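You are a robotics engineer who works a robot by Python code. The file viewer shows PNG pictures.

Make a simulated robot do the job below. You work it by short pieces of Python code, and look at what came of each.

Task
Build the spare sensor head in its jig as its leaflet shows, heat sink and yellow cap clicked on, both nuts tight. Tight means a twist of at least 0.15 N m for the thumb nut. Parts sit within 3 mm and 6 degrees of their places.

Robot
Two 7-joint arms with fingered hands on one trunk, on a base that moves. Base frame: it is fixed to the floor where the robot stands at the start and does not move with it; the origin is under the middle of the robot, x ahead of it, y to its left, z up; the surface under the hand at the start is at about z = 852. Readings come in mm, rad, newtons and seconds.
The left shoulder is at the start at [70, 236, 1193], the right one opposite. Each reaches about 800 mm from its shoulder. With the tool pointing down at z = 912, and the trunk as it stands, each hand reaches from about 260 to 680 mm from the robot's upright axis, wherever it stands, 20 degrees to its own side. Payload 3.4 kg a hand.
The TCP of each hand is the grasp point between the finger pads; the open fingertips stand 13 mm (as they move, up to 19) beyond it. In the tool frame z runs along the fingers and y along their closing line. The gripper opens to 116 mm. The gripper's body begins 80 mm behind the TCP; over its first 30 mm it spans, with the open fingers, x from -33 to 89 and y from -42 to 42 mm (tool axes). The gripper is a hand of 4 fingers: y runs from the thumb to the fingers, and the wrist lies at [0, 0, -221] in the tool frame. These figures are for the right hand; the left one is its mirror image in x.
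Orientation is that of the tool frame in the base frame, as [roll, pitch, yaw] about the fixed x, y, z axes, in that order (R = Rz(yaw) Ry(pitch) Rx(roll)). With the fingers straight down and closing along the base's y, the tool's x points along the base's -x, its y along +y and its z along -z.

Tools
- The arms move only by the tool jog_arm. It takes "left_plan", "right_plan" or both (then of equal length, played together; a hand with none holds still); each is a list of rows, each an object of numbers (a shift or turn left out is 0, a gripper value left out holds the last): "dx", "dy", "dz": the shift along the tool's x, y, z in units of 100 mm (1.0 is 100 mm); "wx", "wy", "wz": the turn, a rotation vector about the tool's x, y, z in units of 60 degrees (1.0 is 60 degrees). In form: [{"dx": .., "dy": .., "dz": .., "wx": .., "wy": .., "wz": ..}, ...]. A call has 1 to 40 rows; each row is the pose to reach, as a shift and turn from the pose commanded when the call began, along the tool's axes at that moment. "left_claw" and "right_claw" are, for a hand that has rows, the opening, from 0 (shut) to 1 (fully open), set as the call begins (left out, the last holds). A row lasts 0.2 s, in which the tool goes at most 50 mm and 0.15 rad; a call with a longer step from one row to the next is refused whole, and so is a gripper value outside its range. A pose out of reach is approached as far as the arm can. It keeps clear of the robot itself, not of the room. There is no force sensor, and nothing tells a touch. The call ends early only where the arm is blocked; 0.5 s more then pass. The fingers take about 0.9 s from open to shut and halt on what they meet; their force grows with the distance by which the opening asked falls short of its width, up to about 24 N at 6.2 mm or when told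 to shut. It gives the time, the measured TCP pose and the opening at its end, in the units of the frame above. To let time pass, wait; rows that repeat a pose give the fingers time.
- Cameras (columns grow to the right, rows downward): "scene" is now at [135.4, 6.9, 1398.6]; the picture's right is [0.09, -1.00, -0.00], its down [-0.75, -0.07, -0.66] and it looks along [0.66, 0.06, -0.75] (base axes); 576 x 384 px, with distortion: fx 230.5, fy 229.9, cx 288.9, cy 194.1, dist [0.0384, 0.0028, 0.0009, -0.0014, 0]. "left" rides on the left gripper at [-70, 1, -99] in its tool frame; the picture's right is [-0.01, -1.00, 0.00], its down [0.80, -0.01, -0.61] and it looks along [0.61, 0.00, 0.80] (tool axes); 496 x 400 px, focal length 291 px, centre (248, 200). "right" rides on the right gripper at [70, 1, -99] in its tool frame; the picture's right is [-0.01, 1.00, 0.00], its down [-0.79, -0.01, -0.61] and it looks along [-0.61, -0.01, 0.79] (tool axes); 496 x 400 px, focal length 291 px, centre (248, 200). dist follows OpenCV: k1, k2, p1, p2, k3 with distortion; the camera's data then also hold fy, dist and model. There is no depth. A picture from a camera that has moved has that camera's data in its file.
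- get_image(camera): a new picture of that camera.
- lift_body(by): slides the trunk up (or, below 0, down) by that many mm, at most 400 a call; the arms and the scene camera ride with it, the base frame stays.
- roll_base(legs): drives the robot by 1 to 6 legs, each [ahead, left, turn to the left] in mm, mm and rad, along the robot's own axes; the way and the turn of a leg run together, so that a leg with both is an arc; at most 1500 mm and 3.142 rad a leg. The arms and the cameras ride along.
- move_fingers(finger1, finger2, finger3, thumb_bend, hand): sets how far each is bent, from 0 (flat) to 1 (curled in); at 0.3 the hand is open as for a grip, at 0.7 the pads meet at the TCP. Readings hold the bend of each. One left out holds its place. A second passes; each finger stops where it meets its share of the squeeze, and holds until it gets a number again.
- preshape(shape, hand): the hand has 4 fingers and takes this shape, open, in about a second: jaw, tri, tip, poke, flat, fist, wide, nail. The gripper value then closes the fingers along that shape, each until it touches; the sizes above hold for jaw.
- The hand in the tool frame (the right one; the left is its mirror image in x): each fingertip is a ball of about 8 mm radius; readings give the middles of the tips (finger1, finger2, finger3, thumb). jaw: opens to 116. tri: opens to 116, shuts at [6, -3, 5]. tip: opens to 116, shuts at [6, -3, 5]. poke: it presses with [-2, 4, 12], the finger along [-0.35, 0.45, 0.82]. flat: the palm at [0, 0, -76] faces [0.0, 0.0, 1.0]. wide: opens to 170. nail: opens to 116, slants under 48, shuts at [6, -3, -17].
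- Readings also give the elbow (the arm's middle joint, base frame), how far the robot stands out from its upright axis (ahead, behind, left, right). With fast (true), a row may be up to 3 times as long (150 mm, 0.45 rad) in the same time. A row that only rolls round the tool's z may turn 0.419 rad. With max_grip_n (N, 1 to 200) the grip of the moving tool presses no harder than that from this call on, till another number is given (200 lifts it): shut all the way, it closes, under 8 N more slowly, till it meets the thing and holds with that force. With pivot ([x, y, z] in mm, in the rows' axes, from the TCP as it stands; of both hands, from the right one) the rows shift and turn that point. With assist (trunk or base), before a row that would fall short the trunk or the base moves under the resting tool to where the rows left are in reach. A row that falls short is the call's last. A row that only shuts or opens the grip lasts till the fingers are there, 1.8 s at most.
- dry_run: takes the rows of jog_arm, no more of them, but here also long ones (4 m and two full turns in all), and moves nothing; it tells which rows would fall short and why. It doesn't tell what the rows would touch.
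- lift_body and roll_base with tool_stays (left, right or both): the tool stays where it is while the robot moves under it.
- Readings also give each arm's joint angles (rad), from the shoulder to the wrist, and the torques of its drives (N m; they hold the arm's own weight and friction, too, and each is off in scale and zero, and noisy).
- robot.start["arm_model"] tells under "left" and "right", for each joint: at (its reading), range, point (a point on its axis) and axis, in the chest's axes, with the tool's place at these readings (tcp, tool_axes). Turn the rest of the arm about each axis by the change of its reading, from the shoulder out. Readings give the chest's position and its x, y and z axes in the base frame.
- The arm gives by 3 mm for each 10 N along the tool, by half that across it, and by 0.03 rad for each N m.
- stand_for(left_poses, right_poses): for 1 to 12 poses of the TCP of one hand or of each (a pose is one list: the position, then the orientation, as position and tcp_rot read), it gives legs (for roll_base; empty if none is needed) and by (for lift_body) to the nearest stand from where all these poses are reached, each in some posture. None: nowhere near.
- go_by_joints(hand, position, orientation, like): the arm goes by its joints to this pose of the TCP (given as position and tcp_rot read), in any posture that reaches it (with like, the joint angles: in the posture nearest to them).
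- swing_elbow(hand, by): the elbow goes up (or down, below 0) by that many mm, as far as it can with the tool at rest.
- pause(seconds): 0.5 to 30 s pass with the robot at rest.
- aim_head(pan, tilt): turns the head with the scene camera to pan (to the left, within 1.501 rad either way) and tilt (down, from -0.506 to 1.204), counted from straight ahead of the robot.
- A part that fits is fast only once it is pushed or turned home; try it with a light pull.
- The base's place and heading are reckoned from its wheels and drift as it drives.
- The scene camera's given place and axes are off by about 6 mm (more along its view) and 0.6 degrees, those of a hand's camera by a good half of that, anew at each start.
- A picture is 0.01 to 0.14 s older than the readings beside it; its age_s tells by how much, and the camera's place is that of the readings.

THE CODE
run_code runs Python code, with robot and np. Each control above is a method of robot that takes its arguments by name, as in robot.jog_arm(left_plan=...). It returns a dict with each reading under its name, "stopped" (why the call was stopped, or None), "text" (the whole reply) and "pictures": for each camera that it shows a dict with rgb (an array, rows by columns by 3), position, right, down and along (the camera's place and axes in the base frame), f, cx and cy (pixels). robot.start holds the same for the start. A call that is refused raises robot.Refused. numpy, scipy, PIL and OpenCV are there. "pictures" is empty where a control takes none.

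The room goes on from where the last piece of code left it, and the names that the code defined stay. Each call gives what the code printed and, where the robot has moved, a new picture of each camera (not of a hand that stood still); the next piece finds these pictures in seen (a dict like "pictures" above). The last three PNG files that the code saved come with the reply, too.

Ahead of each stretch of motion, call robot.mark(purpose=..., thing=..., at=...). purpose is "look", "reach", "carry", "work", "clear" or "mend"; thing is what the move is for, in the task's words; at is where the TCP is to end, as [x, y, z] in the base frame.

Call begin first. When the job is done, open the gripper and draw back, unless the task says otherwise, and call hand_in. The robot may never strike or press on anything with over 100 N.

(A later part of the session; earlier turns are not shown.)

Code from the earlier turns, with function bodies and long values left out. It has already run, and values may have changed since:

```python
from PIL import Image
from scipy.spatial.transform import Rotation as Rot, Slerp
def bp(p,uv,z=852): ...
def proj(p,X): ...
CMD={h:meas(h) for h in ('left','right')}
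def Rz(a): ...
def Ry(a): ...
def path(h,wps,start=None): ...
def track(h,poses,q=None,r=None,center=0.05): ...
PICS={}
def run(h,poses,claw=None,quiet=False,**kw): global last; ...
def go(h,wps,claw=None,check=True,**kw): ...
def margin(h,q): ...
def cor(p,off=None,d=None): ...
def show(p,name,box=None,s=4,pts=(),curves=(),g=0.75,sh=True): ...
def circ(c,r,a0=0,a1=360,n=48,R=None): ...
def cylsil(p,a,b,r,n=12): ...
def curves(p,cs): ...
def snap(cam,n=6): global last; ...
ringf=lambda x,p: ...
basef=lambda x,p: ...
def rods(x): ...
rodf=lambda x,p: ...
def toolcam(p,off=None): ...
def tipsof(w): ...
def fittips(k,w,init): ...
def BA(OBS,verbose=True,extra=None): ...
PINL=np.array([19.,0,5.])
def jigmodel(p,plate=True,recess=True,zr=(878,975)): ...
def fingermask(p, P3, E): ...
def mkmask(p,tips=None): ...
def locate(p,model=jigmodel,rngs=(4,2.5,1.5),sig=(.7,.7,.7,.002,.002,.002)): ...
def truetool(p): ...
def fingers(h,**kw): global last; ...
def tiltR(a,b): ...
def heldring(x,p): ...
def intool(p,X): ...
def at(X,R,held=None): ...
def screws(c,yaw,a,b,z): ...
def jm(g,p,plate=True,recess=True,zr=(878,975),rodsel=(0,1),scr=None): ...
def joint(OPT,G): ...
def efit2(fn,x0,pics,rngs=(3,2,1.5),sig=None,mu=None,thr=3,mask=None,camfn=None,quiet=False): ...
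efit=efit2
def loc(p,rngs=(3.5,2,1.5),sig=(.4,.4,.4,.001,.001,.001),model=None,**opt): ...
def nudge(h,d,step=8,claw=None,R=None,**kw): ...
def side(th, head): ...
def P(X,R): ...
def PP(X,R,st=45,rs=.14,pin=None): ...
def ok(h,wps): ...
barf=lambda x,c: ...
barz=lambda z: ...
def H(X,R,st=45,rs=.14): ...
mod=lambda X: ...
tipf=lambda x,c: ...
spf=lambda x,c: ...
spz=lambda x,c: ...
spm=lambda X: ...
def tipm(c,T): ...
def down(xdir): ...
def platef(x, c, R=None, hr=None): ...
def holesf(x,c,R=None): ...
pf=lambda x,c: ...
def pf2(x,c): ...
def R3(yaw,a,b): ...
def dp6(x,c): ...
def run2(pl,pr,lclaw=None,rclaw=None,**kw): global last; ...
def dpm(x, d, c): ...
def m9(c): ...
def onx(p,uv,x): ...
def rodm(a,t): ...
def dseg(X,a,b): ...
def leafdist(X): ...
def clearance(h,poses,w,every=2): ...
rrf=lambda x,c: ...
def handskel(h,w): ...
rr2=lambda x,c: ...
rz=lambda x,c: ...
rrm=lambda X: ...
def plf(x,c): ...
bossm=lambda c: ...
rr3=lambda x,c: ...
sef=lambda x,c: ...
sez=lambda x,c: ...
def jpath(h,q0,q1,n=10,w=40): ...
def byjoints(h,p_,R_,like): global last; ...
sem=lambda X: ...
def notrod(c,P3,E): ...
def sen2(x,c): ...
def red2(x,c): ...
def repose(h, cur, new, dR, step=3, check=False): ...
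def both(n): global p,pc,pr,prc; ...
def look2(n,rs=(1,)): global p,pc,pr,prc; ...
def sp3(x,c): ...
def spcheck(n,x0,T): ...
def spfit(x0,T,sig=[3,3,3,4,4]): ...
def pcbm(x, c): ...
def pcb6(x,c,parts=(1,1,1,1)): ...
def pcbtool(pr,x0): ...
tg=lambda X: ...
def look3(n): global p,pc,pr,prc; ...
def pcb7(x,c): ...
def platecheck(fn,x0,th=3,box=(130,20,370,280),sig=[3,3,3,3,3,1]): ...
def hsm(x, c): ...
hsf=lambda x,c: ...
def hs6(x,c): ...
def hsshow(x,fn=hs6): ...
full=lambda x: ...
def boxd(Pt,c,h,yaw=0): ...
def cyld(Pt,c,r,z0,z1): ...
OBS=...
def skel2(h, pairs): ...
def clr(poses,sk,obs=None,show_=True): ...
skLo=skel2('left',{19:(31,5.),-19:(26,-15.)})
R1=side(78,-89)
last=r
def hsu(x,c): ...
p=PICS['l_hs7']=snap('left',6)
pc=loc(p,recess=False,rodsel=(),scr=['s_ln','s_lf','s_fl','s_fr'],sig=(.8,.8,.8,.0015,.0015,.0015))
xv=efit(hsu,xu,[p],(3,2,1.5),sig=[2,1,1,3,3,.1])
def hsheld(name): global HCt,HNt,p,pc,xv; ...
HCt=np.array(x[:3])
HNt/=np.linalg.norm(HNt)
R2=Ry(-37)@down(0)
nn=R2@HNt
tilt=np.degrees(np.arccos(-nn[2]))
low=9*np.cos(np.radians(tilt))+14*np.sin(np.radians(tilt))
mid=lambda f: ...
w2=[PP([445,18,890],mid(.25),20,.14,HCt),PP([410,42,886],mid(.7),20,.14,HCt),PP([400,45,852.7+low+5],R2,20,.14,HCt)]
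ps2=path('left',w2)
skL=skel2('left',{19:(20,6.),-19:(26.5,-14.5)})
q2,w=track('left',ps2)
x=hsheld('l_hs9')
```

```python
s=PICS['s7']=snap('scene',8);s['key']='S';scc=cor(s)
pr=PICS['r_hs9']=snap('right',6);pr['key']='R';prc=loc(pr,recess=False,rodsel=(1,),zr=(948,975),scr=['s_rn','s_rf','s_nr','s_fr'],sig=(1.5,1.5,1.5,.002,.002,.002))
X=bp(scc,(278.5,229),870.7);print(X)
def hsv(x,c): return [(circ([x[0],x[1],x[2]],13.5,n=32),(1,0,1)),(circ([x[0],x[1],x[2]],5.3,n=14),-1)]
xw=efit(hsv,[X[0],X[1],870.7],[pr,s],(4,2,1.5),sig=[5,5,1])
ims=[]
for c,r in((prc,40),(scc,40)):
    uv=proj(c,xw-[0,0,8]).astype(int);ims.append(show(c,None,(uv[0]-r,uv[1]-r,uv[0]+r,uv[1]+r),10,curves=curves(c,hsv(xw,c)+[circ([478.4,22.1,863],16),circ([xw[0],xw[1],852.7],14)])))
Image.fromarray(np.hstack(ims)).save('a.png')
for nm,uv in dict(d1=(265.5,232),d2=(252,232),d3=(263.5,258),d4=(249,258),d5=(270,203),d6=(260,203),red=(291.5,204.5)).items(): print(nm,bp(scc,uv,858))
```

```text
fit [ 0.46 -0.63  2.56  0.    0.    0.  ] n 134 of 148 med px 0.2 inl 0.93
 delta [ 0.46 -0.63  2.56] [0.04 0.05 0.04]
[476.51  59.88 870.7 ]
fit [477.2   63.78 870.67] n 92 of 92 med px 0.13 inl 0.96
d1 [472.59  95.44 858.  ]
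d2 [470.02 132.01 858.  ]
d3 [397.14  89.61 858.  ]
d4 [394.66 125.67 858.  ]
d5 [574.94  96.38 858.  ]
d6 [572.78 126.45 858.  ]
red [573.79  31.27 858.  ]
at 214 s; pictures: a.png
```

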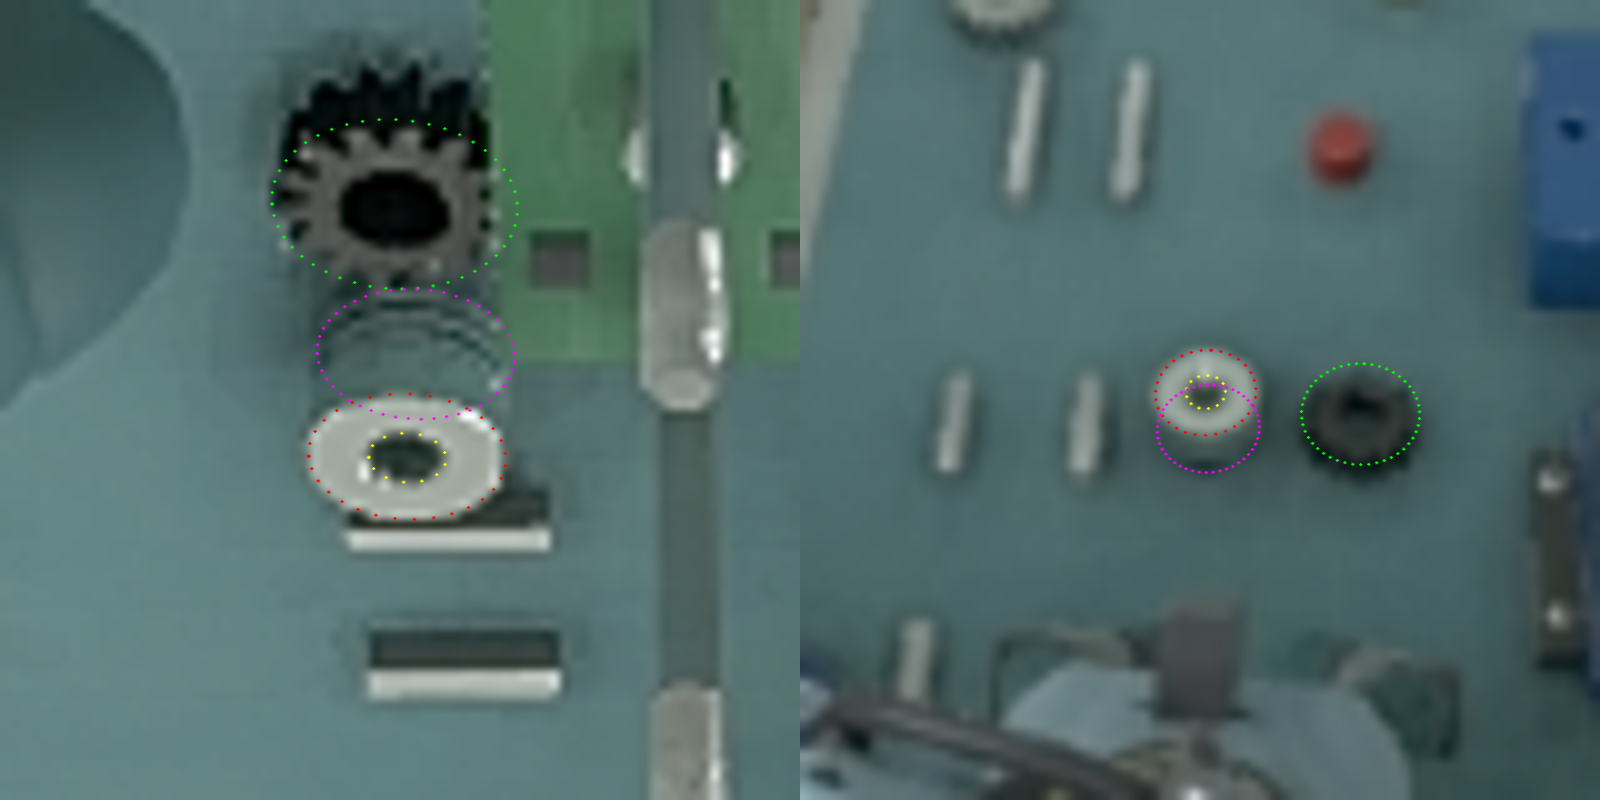

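```python
OBS['gear']=lambda X:cyld(X,[479.5,23],15,852,864)
OBS['dowels']=lambda X:np.min([boxd(X,c,h,3) for c,h in(([472.6,95.4,855.7],[15,3,3]),([470,132,855.7],[15,3,3]),([397,89.6,855.7],[15,3,3]),([394.7,125.7,855.7],[15,3,3]),([575,96.4,855.7],[25,3,3]),([573,126.5,855.7],[25,3,3]))],0)
OBS['red']=lambda X:cyld(X,[573.8,31.3],9.5,852,863)
HS0=np.array([477.2,63.8,862.7]);SP1=np.array([524,66,866.7+.5])
for th1,head in((70,-89),(74,-89),(74,-75)):
    R1=side(th1,head);R2=side(th1-90,head)
    w1=[PP([405,50,895],CMD['left'][1],25),PP([465,66,905],R1,25),PP(HS0+[0,0,25],R1,15),PP(HS0,R1,10)]
    ps=path('left',w1);q1,w=track('left',ps);print(th1,head,len(ps),ok('left',w1),q1,w);clr(ps,skLo)
    w2=[PP(HS0+[8,0,11],side(th1-10,head),12),PP(SP1+[-6,0,8],side(th1-70,head),12),PP(SP1,R2,12)]
    ps2=path('left',w2,ps[-1]);q2,w=track('left',ps2,q1);print('  ',len(ps2),q2,w,margin('left',q2));clr(ps2,skL);clr([PP(SP1-[0,0,5],R2)[:2]],skLo)
    print('  ',ok('left',w1+w2))
```

```text
70 -89 23 OK [ 0.47  0.64 -0.69  1.46  1.99 -1.1   0.1 ] 1.0589096923198007e-12
{'table': (1.6, 22, [19.0, -31.0, 5.0]), 'pegs': (24.8, 0, [-19.0, 34.0, -23.0]), 'dowels': (15.5, 22, [19.0, -40.0, -18.0]), 'rig': (14.7, 22, [0.0, 0.0, -221.0])}
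   13 [ 1.41 -0.03 -1.75  0.94  1.36 -1.63  1.02] 8.326966036889237e-13 0.3740058078957426
{'table': (5.2, 12, [19.0, -20.0, 6.0]), 'gear': (0.8, 12, [-19.0, -26.0, -8.0]), 'dowels': (13.0, 0, [19.0, -32.0, -18.0]), 'red': (8.6, 12, [-19.0, 26.0, -14.0])}
{'table': (1.1, 0, [19.0, -31.0, 5.0]), 'gear': (-2.7, 0, [-19.0, -26.0, -15.0]), 'lid': (22.0, 0, [-79.0, 10.0, -90.0]), 'dowels': (17.5, 0, [19.0, 31.0, 5.0]), 'red': (5.3, 0, [-19.0, 34.0, -23.0])}
   OK
74 -89 23 OK [ 0.42  0.59 -0.6   1.42  2.   -1.16  0.04] 6.252646913136205e-13
{'table': (1.6, 22, [19.0, -31.0, 5.0]), 'pegs': (24.8, 0, [-19.0, 34.0, -23.0]), 'dowels': (14.6, 22, [19.0, -40.0, -18.0]), 'rig': (-0.6, 22, [0.0, 0.0, -221.0])}
   13 [ 1.39  0.04 -1.68  1.02  1.33 -1.61  1.03] 9.916030699671019e-13 0.3922677532751344
{'table': (5.1, 12, [19.0, -20.0, 6.0]), 'gear': (2.9, 12, [-19.0, -26.0, -8.0]), 'dowels': (11.6, 0, [19.0, -32.0, -18.0]), 'rig': (23.8, 0, [0.0, 0.0, -221.0]), 'red': (10.3, 12, [-19.0, 26.0, -14.0])}
{'table': (1.1, 0, [19.0, -31.0, 5.0]), 'gear': (-0.4, 0, [-19.0, -26.0, -15.0]), 'dowels': (17.5, 0, [19.0, 31.0, 5.0]), 'red': (7.7, 0, [-19.0, 34.0, -23.0])}
   OK
74 -75 24 OK [ 0.27  0.7  -0.61  1.66  1.99 -0.8   0.16] 6.571958599406876e-13
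{'table': (1.6, 23, [19.0, -31.0, 5.0]), 'gear': (22.5, 23, [19.0, -31.0, 5.0]), 'pegs': (24.8, 0, [-19.0, 34.0, -23.0]), 'dowels': (6.2, 23, [19.0, -49.0, -42.0]), 'bluegear': (21.5, 23, [22.0, -31.0, -112.0]), 'rig': (0.5, 23, [0.0, 0.0, -221.0])}
   13 [ 1.38 -0.01 -1.67  0.87  1.38 -1.63  1.17] 1.5576672412947765e-12 0.3722320275064943
{'table': (5.1, 12, [19.0, -20.0, 6.0]), 'gear': (10.4, 12, [-19.0, -26.0, -14.0]), 'dowels': (14.6, 12, [19.0, 20.0, 6.0]), 'red': (4.1, 12, [-19.0, 26.0, -8.0])}
{'table': (1.1, 0, [19.0, -31.0, 5.0]), 'gear': (7.7, 0, [-19.0, -34.0, -23.0]), 'dowels': (10.1, 0, [19.0, 31.0, 5.0]), 'red': (0.6, 0, [-19.0, 26.0, -15.0])}
   OK
at 214 s; pictures: scene
```

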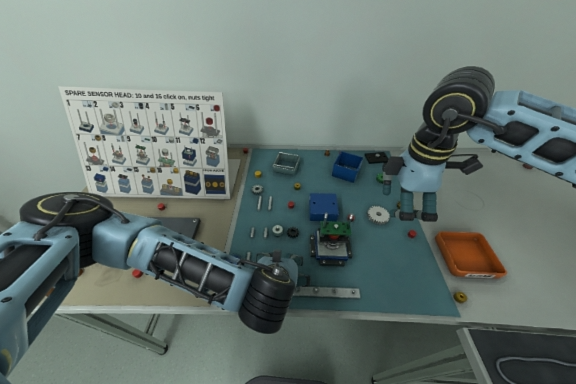

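```python
R1=side(70,-85)
w1=[PP([405,50,895],CMD['left'][1],25),PP([465,66,905],R1,25),PP(HS0+[0,0.5,14],R1,12)]
robot.mark(purpose="mend",thing="heat sink",at=[float(v) for v in PP(HS0,R1)[0]])
fingers('left',finger2=.55,finger3=.55)
go('left',w1)
p=PICS['l_hs10']=snap('left',6);p['key']='L2';pc=loc(p,recess=False,rodsel=(),scr=['s_ln','s_lf','s_fl','s_fr'],sig=(.8,.8,.8,.0015,.0015,.0015))
def hsup(x,c): return [(circ([x[0],x[1],870.7],13.6,180,360,18),0),(circ([x[0],x[1],852.7],13.9,30,150,14),0)]+[(k,0) for k in cylsil(c,[x[0],x[1],862],[x[0],x[1],870],14,4)]
xw2=efit(hsup,xw[:2],[p],(3,2,1.5),sig=[3,3])
t,Rt=truetool(p);print('pinch',t+Rt@PINL,'tips',p['tips'][1:3].tolist(),'centre in tool',Rt.T@(np.r_[xw2,861.7]-t))
uv=proj(pc,[*xw2,862]).astype(int);show(pc,'a.png',(uv[0]-90,uv[1]-80,uv[0]+90,uv[1]+70),6,curves=curves(pc,hsup(xw2,pc)))
```

```text
t=214.4 left pos [380.7  46.9 870.3] d_cmd [-0.3   1.34  1.28] rot err(deg) [-0.16 -0.13 -0.12] w=38.7 stopped=None
[0.6, 0.55, 0.55, 0.48] [[-19.5, 26.9, -14.1], [18.5, 29.1, 4.8], [19.3, -28.6, 5.0], [-19.0, -26.4, -14.7]]
t=219.2 left pos [477.1  64.3 896.9] d_cmd [-0.26  1.79  0.64] rot err(deg) [-0.07 -0.04 -0.09] w=38.7 stopped=None
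fit [-0.15 -0.23  1.41 -0.    0.   -0.  ] n 103 of 116 med px 0.17 inl 0.91
 delta [-0.15 -0.23  1.41] [-0.03  0.02 -0.03]
fit [477.44  63.09] n 38 of 40 med px 0.39 inl 0.71
pinch [477.62  65.4  877.6 ] tips [[19.4, 29.9, 5.1], [18.8, -29.8, 5.8]] centre in tool [33.18 -0.43 12.55]
at 219 s; pictures: scene, left, a.png
```

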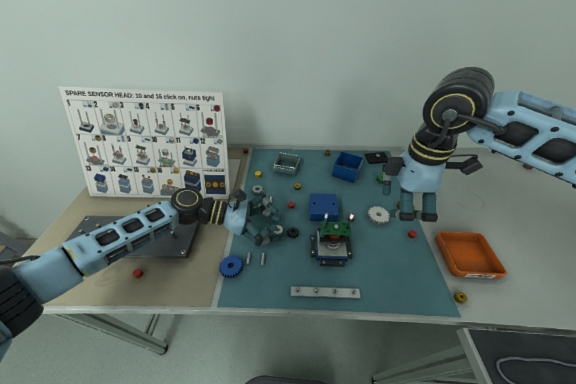

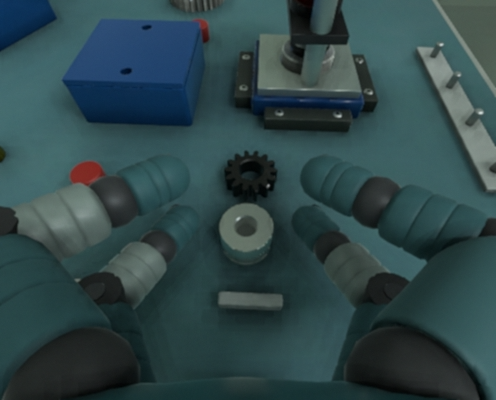

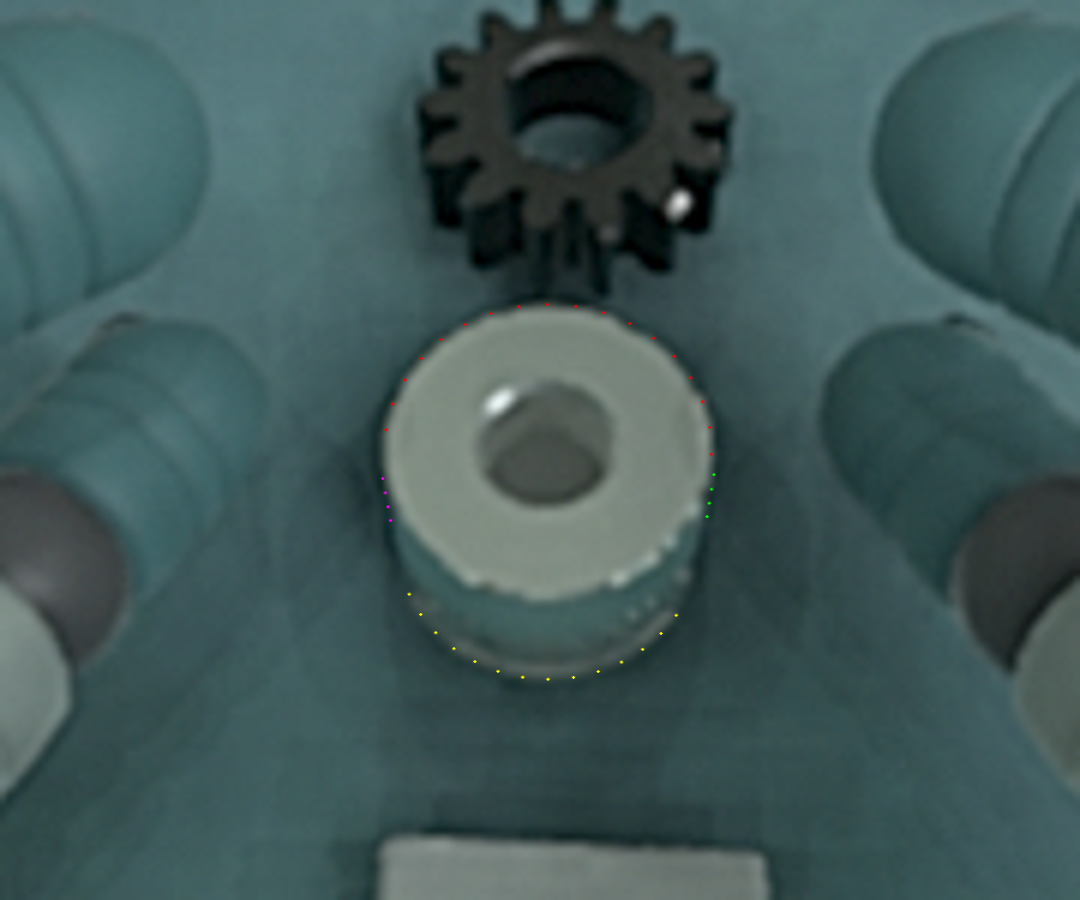

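```python
nudge('left',[-0.1,-2.2,-14.6],step=7)
def axoff(name):
    global p,pc,xw2
    p=PICS[name]=snap('left',8);p['key']='L2';pc=loc(p,recess=False,rodsel=(),scr=['s_ln','s_lf','s_fl','s_fr'],sig=(.8,.8,.8,.0015,.0015,.0015))
    xw2=efit(lambda x,c:[(circ([x[0],x[1],870.7],13.6,180,360,18),0),(circ([x[0],x[1],870.7],5.5,n=16),-1),(circ([x[0],x[1],852.7],13.9,50,130,10),0)],xw2,[p],(3,2,1.5),sig=[3,3])
    t,Rt=truetool(p);pin=t+Rt@PINL;print('pinch',pin,'tips',p['tips'][1:3].tolist(),'axis minus pinch',xw2-pin[:2])
    uv=proj(pc,[*xw2,862]).astype(int);show(pc,'a.png',(uv[0]-90,uv[1]-70,uv[0]+90,uv[1]+60),6,curves=curves(pc,hsup(xw2,pc)),pts=proj(pc,p['tips'][1:3]@Rt.T+t))
axoff('l_hs11')
```

```text
t=220.2 left pos [476.3  62.  882.8] d_cmd [-0.96  1.69  1.14] rot err(deg) [-0.07 -0.08  0.02] w=38.7 stopped=None
fit [-0.34  0.04  0.56 -0.    0.   -0.  ] n 104 of 116 med px 0.19 inl 0.87
 delta [-0.34  0.04  0.56] [-0.03  0.02 -0.08]
fit [477.4   63.56] n 44 of 44 med px 0.45 inl 0.66
pinch [477.07  63.55 863.31] tips [[19.4, 29.9, 5.1], [18.8, -29.8, 5.8]] axis minus pinch [0.33 0.02]
at 220 s; pictures: scene, left, a.png
```

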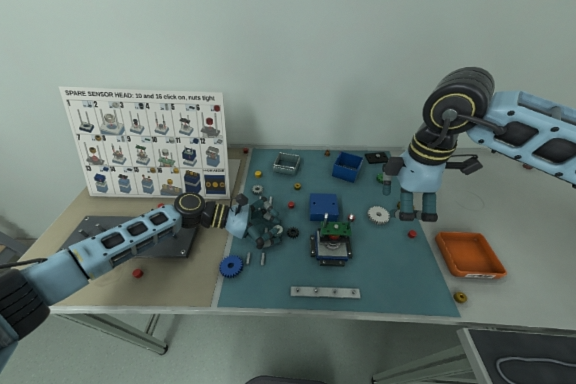

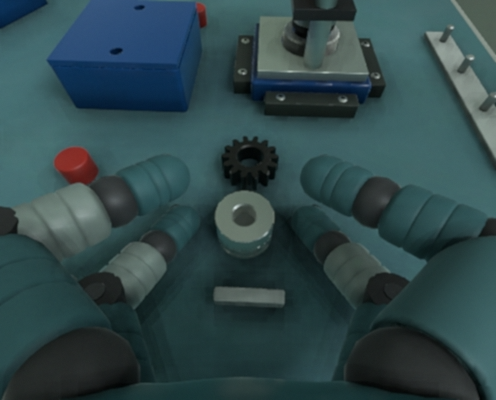

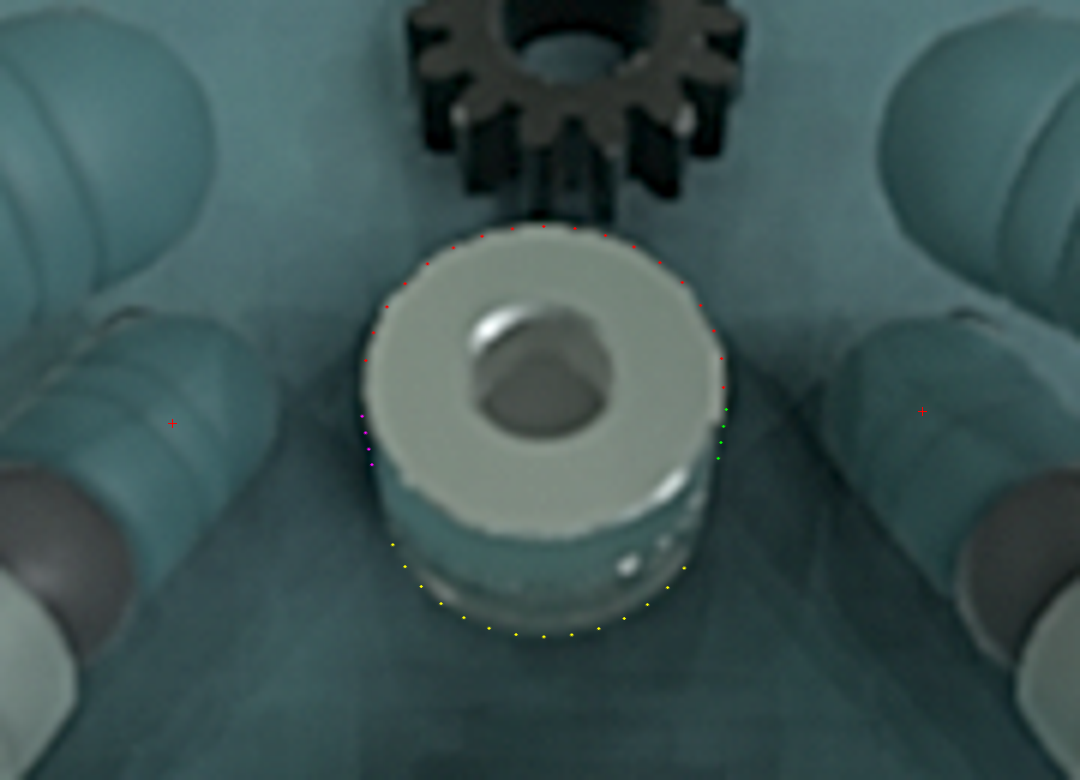

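```python
HD=-85;R2=side(-17,HD)
HCt=intool(p,[*xw2,861.7])+[0,0,1.2];print(HCt)
off=CMD['left'][0]-truetool(p)[0];print('cmd-true',off)
SP1=np.array([526.5,67,867.3])
C1=np.r_[xw2,861.7]
w2=[PP(C1+off+[2,0,9],side(64,HD),9,.14,HCt),PP(C1+off+[18,1,14],side(35,HD),12,.14,HCt),PP(SP1+off+[-6,0,7],side(-2,HD),12,.14,HCt),PP(SP1+off,R2,7,.14,HCt)]
ps2=path('left',w2);print(len(ps2),ok('left',w2));clr(ps2,skL)
fingers('left',finger2=.635,finger3=.635)
robot.mark(purpose="mend",thing="heat sink",at=[float(v) for v in w2[-1][0]])
run('left',ps2)
print(last['left_fingertips'],last['left_joint angles'])
p=PICS['l_hs12']=snap('left',6);p['key']='L2';pc=cor(p)
show(pc,'a.png',(160,130,340,290),6)
```

```text
[20.51  0.33  6.76]
cmd-true [ 0.07 -1.49 -1.21]
13 OK
{'table': (5.3, 12, [19.0, -20.0, 6.0]), 'gear': (5.9, 12, [-19.0, -26.0, -14.0]), 'dowels': (14.9, 0, [19.0, -32.0, -18.0]), 'red': (6.6, 12, [-19.0, 26.0, -14.0])}
t=221.5 left pos [476.2  61.9 882.7] d_cmd [-1.06  1.59  1.04] rot err(deg) [-0.07 -0.08  0.02] w=38.7 stopped=None
[0.6, 0.62, 0.62, 0.48] [[-19.5, 26.9, -14.1], [18.8, 19.1, 4.4], [18.9, -19.5, 5.1], [-19.0, -26.4, -14.7]]
t=224.7 left pos [527.9  44.9 867.9] d_cmd [-0.22  0.92  1.34] rot err(deg) [-0.2  -0.11  0.03] w=38.7 stopped=None
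[[-19.5, 26.9, -14.1], [18.8, 19.1, 4.4], [18.9, -19.5, 5.1], [-19.0, -26.4, -14.7]] [1.426, 0.012, -1.738, 0.972, 1.4, -1.604, 1.079]
at 225 s; pictures: scene, left, a.png
```

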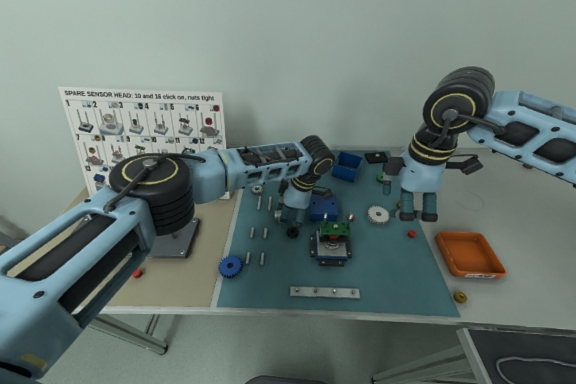

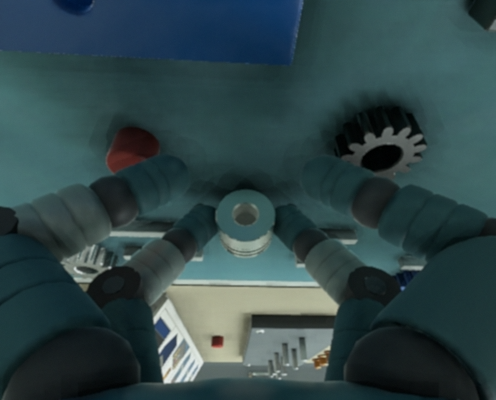

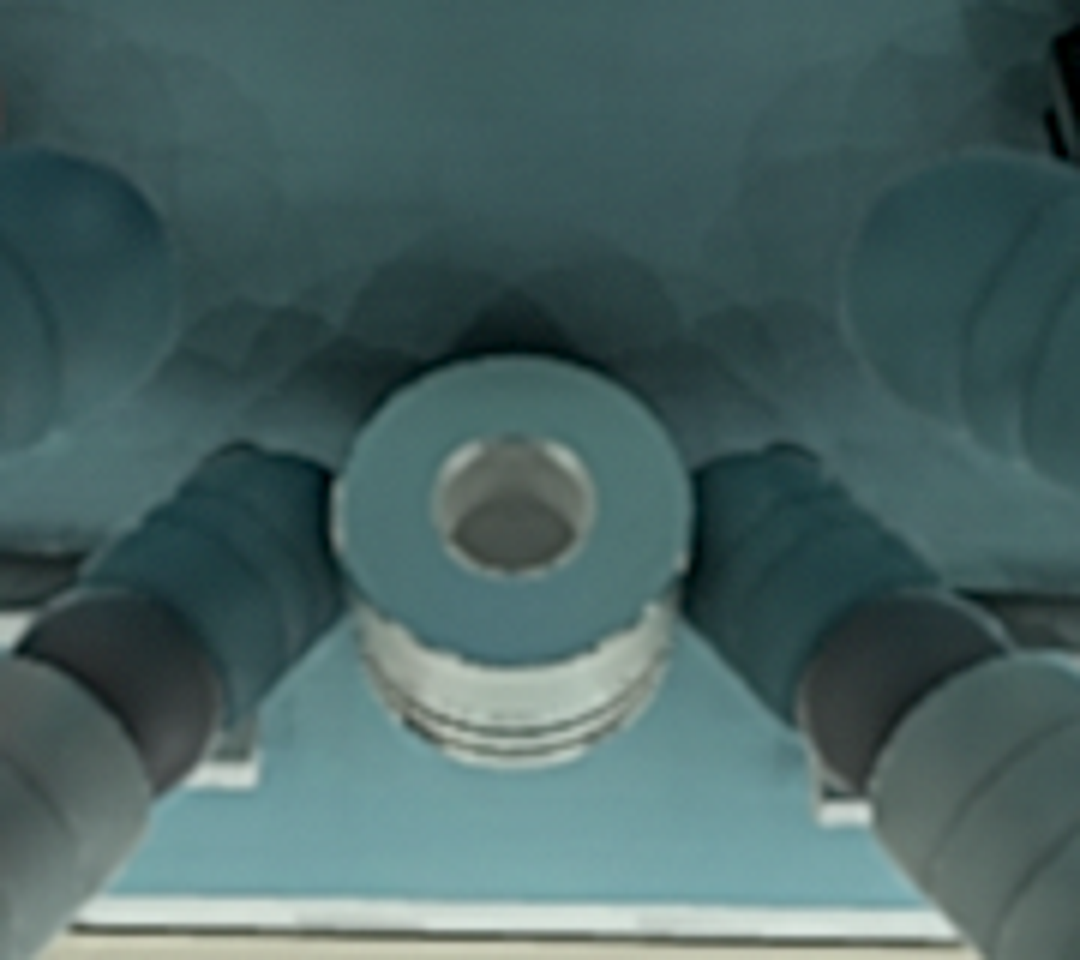

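```python
nudge('left',[0,0,-1.7],step=3)
fingers('left',finger2=.56,finger3=.56)
p=PICS['l_hs13']=snap('left',6);p['key']='L2';pc=cor(p)
t,Rt=truetool(p);print(t+Rt@PINL)
show(pc,'a.png',(160,130,340,290),6)
```

```text
t=225.3 left pos [528.7  43.9 866.2] d_cmd [ 0.58 -0.08  1.34] rot err(deg) [-0.19 -0.21 -0.01] w=38.7 stopped=None
t=226.3 left pos [528.7  43.8 866.2] d_cmd [ 0.58 -0.18  1.34] rot err(deg) [-0.19 -0.21 -0.01] w=38.7 stopped=None
[0.6, 0.56, 0.56, 0.48] [[-19.5, 26.9, -14.1], [18.9, 29.2, 5.7], [18.2, -29.2, 4.7], [-19.0, -26.4, -14.7]]
[527.76  64.74 866.42]
at 226 s; pictures: scene, a.png
```

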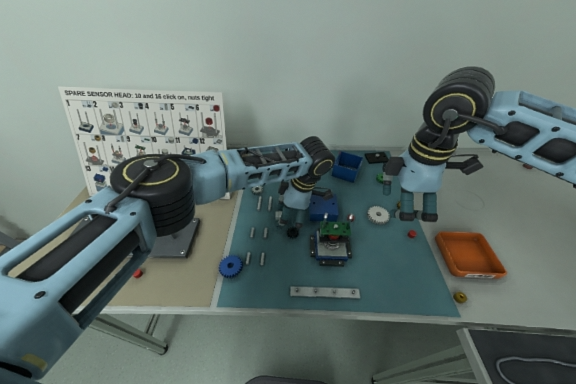

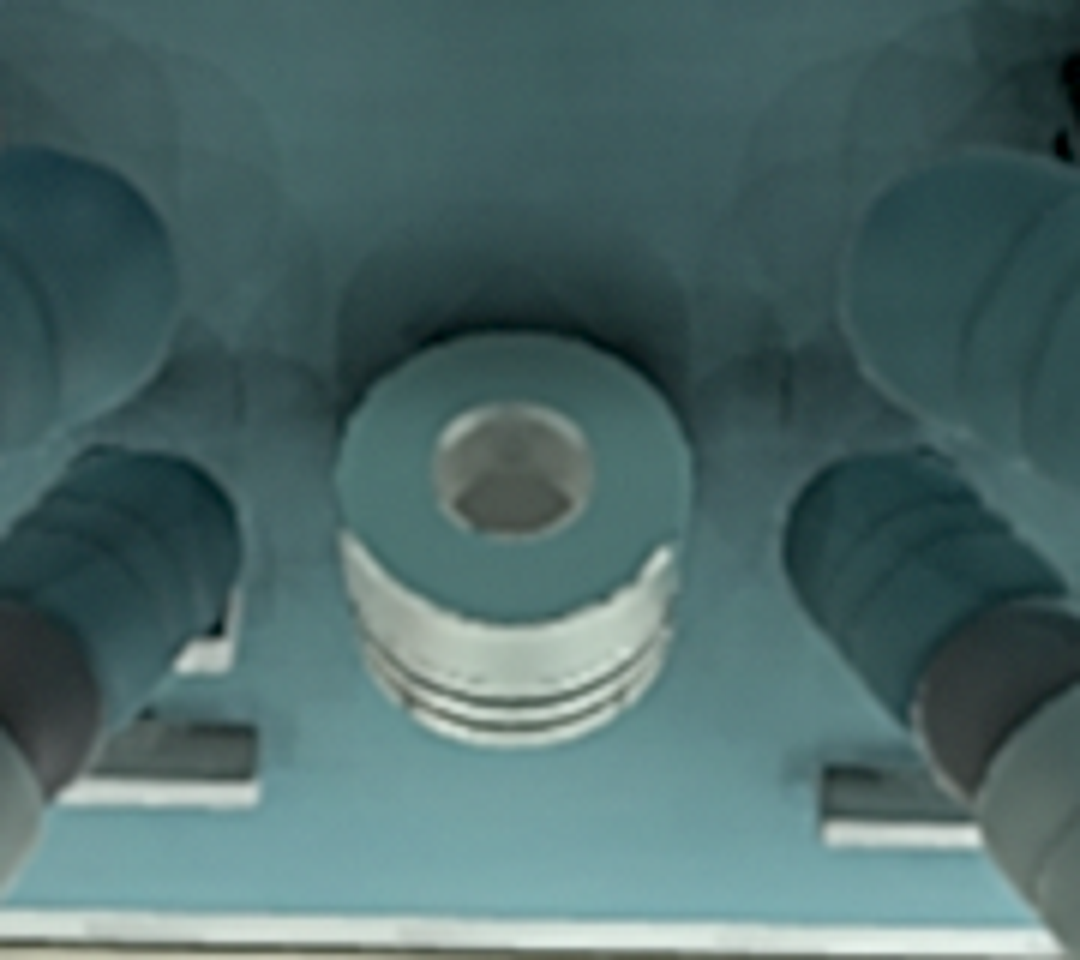

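```python
c,R_=CMD['left'];pin0=c+R_@PINL;print(pin0)
w=[PP(pin0+[0,0,4],side(10,HD),12),PP(pin0+[0,0,4],side(55,HD),12),PP(pin0+[0,0,1.5],R1,12)]
ps=path('left',w);print(len(ps),ok('left',w));clr(ps,skLo)
run('left',ps)
p=PICS['l_hs14']=snap('left',8);p['key']='L2';pc=loc(p,recess=False,rodsel=(),scr=['s_ln','s_lf','s_fl','s_fr'],sig=(.8,.8,.8,.0015,.0015,.0015))
def hsside(x,c): # centre xyz, yaw of axis
    a=Rz(x[3])@np.array([0,1.,0]);cc=np.array(x[:3]);Rb_=np.c_[Rz(x[3])@np.array([-1.,0,0]),[0,0,1.],a]
    return [(circ(cc+a*9,13.7,0,360,30,R=Rb_),1),(circ(cc-a*9,13.9,20,160,14,R=Rb_),1)]+[(k,0) for k in cylsil(c,cc-a*8,cc+a*8,14,6)]
xs=efit(hsside,[527.5,65,866.7,5],[p],(5,3,1.5),sig=[3,3,.3,5])
t,Rt=truetool(p);pin=t+Rt@PINL;print('pinch',pin,'centre minus pinch',xs[:3]-pin)
uv=proj(pc,xs[:3]).astype(int);show(pc,'a.png',(uv[0]-90,uv[1]-70,uv[0]+90,uv[1]+60),6,curves=curves(pc,hsside(xs,pc)),pts=proj(pc,p['tips'][1:3]@Rt.T+t))
```

```text
[526.41  63.54 865.63]
12 OK
{'table': (5.5, 0, [19.0, -31.0, 5.0]), 'gear': (9.5, 0, [-19.0, -26.0, -9.0]), 'dowels': (7.4, 11, [19.0, 40.0, -18.0]), 'rig': (19.2, 11, [0.0, 0.0, -221.0]), 'red': (10.0, 0, [-19.0, 26.0, -9.0])}
t=229.4 left pos [526.6  63.4 887.8] d_cmd [0.03 1.66 1.11] rot err(deg) [ 0.39 -0.08 -0.33] w=38.7 stopped=None
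fit [ 0.66  0.75  0.69  0.    0.   -0.  ] n 105 of 116 med px 0.21 inl 0.89
 delta [0.66 0.75 0.69] [ 0.04  0.08 -0.04]
fit [527.32  64.2  866.51   4.33] n 44 of 56 med px 0.29 inl 0.7
pinch [526.48  64.76 868.81] centre minus pinch [ 0.84 -0.55 -2.3 ]
at 229 s; pictures: scene, left, a.png
```

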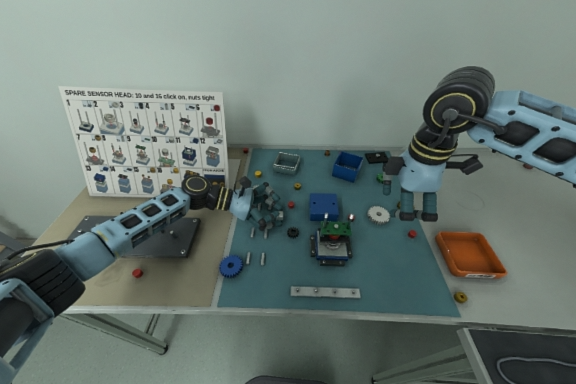

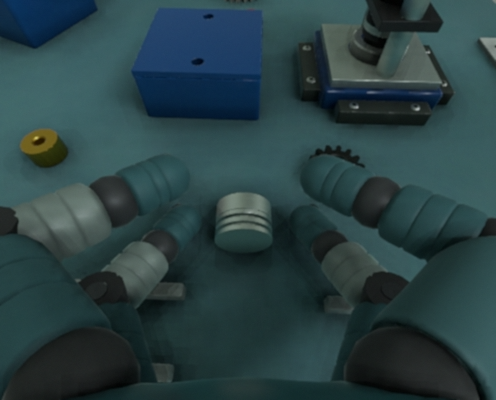

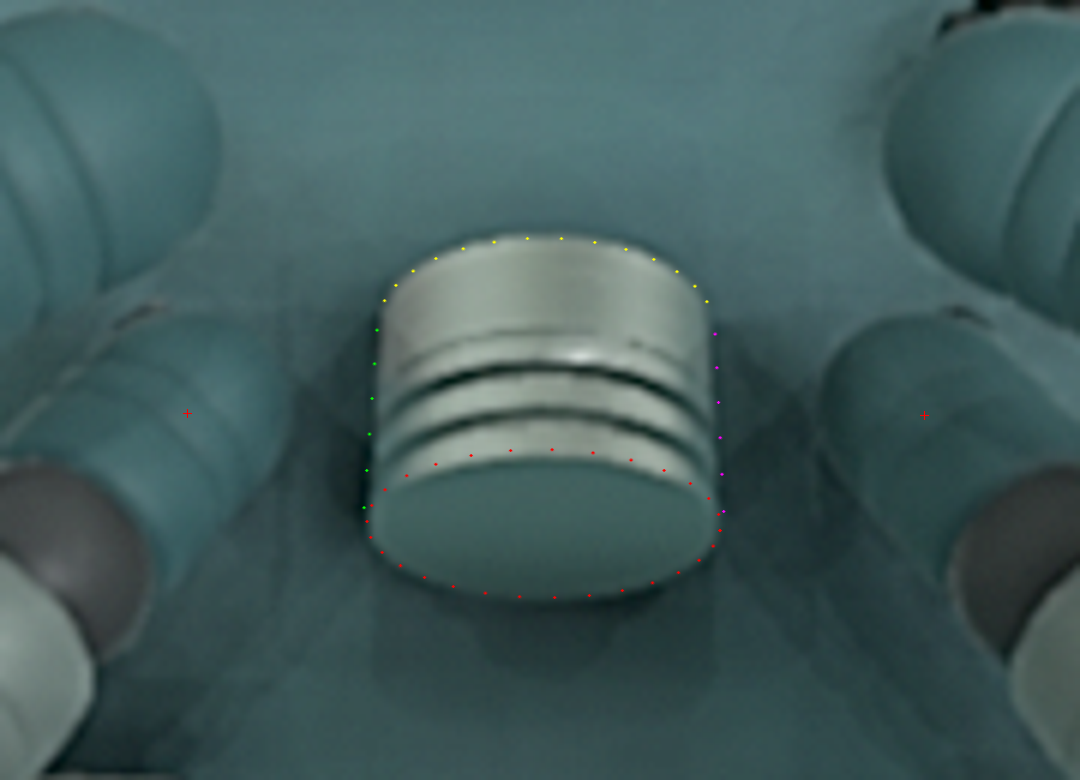

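```python
pr=PICS['r_hs14']=snap('right',8);pr['key']='R';prc=loc(pr,recess=False,rodsel=(1,),zr=(948,975),scr=['s_rn','s_rf','s_nr','s_fr'],sig=(1.5,1.5,1.5,.002,.002,.002))
def hss2(x,c):
    a=Rz(x[3])@np.array([0,1.,0]);cc=np.array(x[:3]);Rb_=np.c_[Rz(x[3])@np.array([-1.,0,0]),[0,0,1.],a]
    if c['key']=='R': return [(circ(cc-a*9,x[4]-.2,200,340,14,R=Rb_),0),(circ(cc+a*9,x[4],30,150,12,R=Rb_),0),(circ(cc-a*9,5.4,0,360,14,R=Rb_),0)]
    return [(circ(cc+a*9,x[4],180,360,20,R=Rb_),1),(circ(cc-a*9,x[4],20,160,14,R=Rb_),1)]+[(k,0) for k in cylsil(c,cc-a*8,cc+a*8,x[4],8)]
xs1=efit(hss2,[*xs,14],[p],(2,1.5),sig=[3,3,3,5,.01])
xs2=efit(hss2,[*xs,14],[p,pr],(2,1.5),sig=[3,3,3,5,1])
uv=proj(prc,xs[:3]).astype(int);a=show(prc,None,(uv[0]-30,uv[1]-30,uv[0]+30,uv[1]+30),13,curves=curves(prc,hss2(xs2,prc)))
uv=proj(pc,xs[:3]).astype(int);b=show(pc,None,(uv[0]-39,uv[1]-39,uv[0]+39,uv[1]+39),10,curves=curves(pc,hss2(xs2,pc)))
Image.fromarray(np.hstack([a,b])).save('a.png')
q=PICS['l_hs11']
print(efit(lambda x,c:[(circ([x[0],x[1],x[2]+18],x[3],170,370,22),0),(circ([x[0],x[1],x[2]],x[3],50,130,10),0)],[477.4,63.5,852.7,14],[q],(2,1.5),sig=[3,3,3,.01]))
```

```text
fit [ 0.58 -0.86  2.94  0.    0.    0.  ] n 135 of 148 med px 0.17 inl 0.94
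 delta [ 0.58 -0.86  2.94] [0.06 0.05 0.03]
fit [527.5   62.68 863.08   4.57  14.  ] n 49 of 50 med px 0.27 inl 0.76
fit [527.35  64.01 865.99   4.73  13.62] n 74 of 90 med px 0.23 inl 0.81
fit [477.58  61.81 849.53  14.  ] n 32 of 32 med px 0.16 inl 0.97
[477.58  61.81 849.53  14.  ]
at 229 s; pictures: a.png
```

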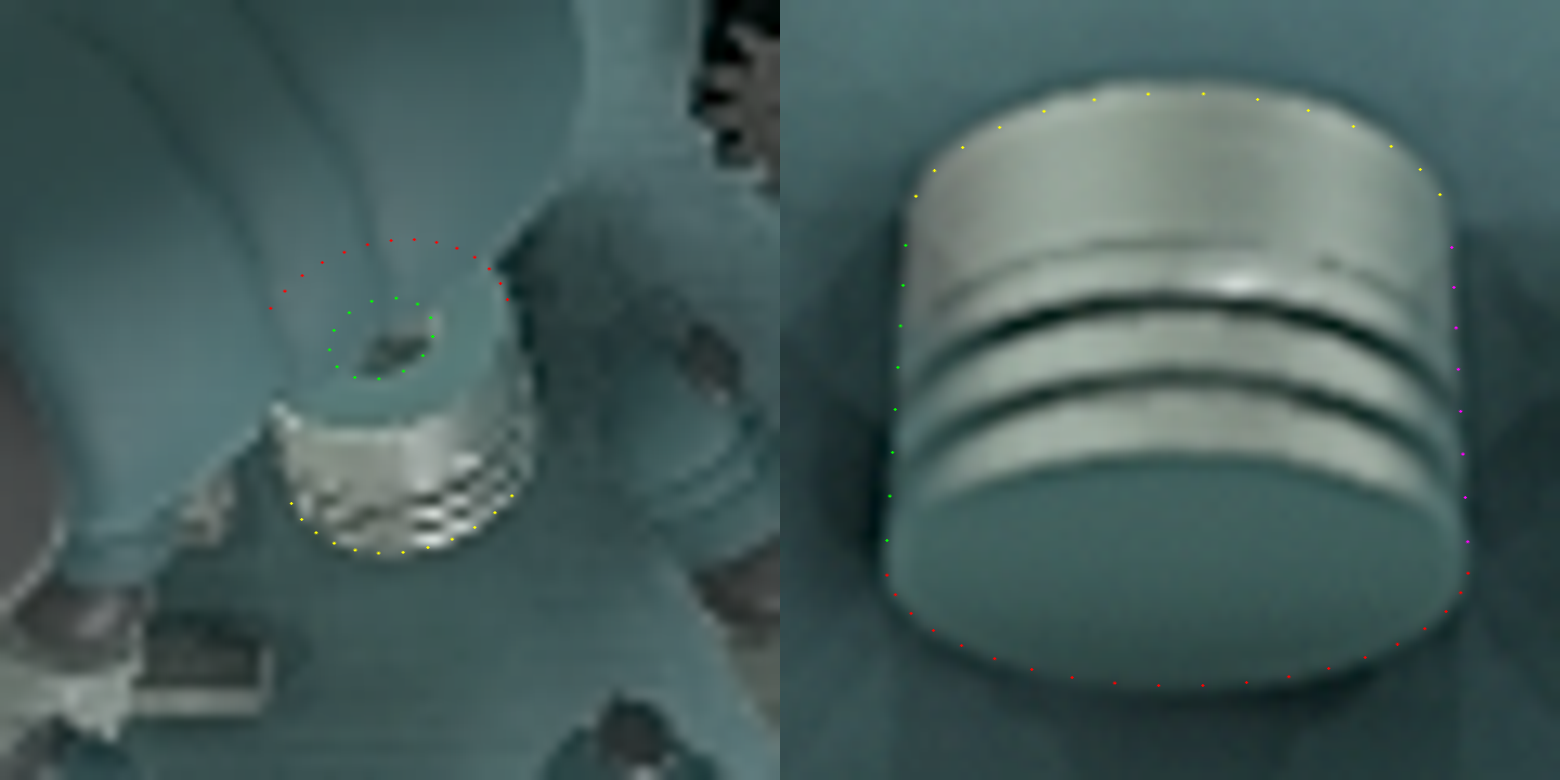

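```python
nudge('left',[0.9,0.3,-2.7],step=3)
p=PICS['l_hs15']=snap('left',8);p['key']='L2';pc=loc(p,recess=False,rodsel=(),scr=['s_ln','s_lf','s_fl','s_fr'],sig=(.8,.8,.8,.0015,.0015,.0015))
xs3=efit(hss2,xs2,[p],(2,1.5),sig=[3,3,.01,5,.01])
t,Rt=truetool(p);pin=t+Rt@PINL;print('pinch',pin,'centre minus pinch',xs3[:3]-pin)
xs4=efit(hss2,xs2,[p],(2,1.5),sig=[3,3,3,5,.01]);print(xs4[:3]-pin)
print(efit(hss2,xs2,[PICS['l_hs14']],(2,1.5),sig=[3,3,3,5,.01]))
```

```text
t=230.1 left pos [527.1  63.  886.1] d_cmd [-0.37  0.96  2.11] rot err(deg) [ 0.39 -0.08 -0.33] w=38.7 stopped=None
fit [ 1.21 -0.44 -0.   -0.    0.   -0.  ] n 103 of 116 med px 0.21 inl 0.85
 delta [ 1.21 -0.44 -0.  ] [-0.02  0.06 -0.03]
fit [527.19  64.38 865.99   4.61  13.62] n 50 of 50 med px 0.14 inl 0.78
pinch [527.52  64.93 866.49] centre minus pinch [-0.33 -0.56 -0.5 ]
fit [527.16  64.59 866.54   4.51  13.62] n 50 of 50 med px 0.21 inl 0.8
[-0.36 -0.34  0.05]
fit [527.34  64.23 866.54   4.54  13.61] n 50 of 50 med px 0.26 inl 0.86
[527.34  64.23 866.54   4.54  13.61]
at 230 s; pictures: scene
```

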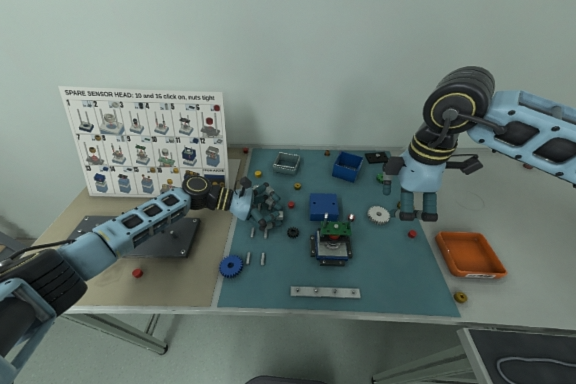

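```python
HCt=intool(p,[527.2,64.4,866.2]);print(HCt)
off=CMD['left'][0]-truetool(p)[0];print('cmd-true',off)
off=np.array([0,-1.3,-1.3])
C1=np.array([527.2,64.4,866.2]);R2=side(-15,HD)
w2=[PP(C1+off+[0,0,6],side(63,HD),9,.14,HCt),PP(C1+off+[0,1,8],side(30,HD),12,.14,HCt),PP(C1+off+[-1,2,3],side(-1,HD),12,.14,HCt),PP(np.array([526,67,861])+off,R2,5,.14,HCt)]
ps2=path('left',w2);print(len(ps2),ok('left',w2));clr([(a+[0,0,3],b) for a,b in ps2],skL)
fingers('left',finger2=.635,finger3=.635)
robot.mark(purpose="mend",thing="heat sink",at=[float(v) for v in w2[-1][0]])
run('left',ps2)
print(last['left_fingertips'],last['left_joint angles'])
p=PICS['l_hs16']=snap('left',6);p['key']='L2';pc=cor(p)
show(pc,'a.png',(160,130,340,290),6)
```

```text
[19.1  -0.36  5.58]
cmd-true [-0.18 -1.   -2.05]
13 OK
{'table': (1.2, 12, [19.0, -20.0, 6.0]), 'gear': (3.8, 12, [-19.0, -26.0, -14.0]), 'dowels': (16.7, 12, [19.0, 20.0, 6.0]), 'red': (4.1, 12, [-19.0, 26.0, -14.0])}
t=231.4 left pos [527.1  63.1 885.8] d_cmd [-0.37  1.06  1.81] rot err(deg) [ 0.39 -0.08 -0.33] w=38.7 stopped=None
[0.6, 0.62, 0.62, 0.48] [[-19.5, 26.9, -14.1], [18.4, 18.9, 5.4], [19.2, -18.8, 5.1], [-19.0, -26.4, -14.7]]
t=234.8 left pos [528.5  45.4 862.7] d_cmd [ 0.41 -0.52  2.56] rot err(deg) [-0.09 -0.15  0.02] w=38.7 stopped=None
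[[-19.5, 26.9, -14.1], [18.4, 18.9, 5.4], [19.2, -18.8, 5.1], [-19.0, -26.4, -14.7]] [1.435, 0.045, -1.759, 1.014, 1.428, -1.559, 1.086]
at 235 s; pictures: scene, left, a.png
```

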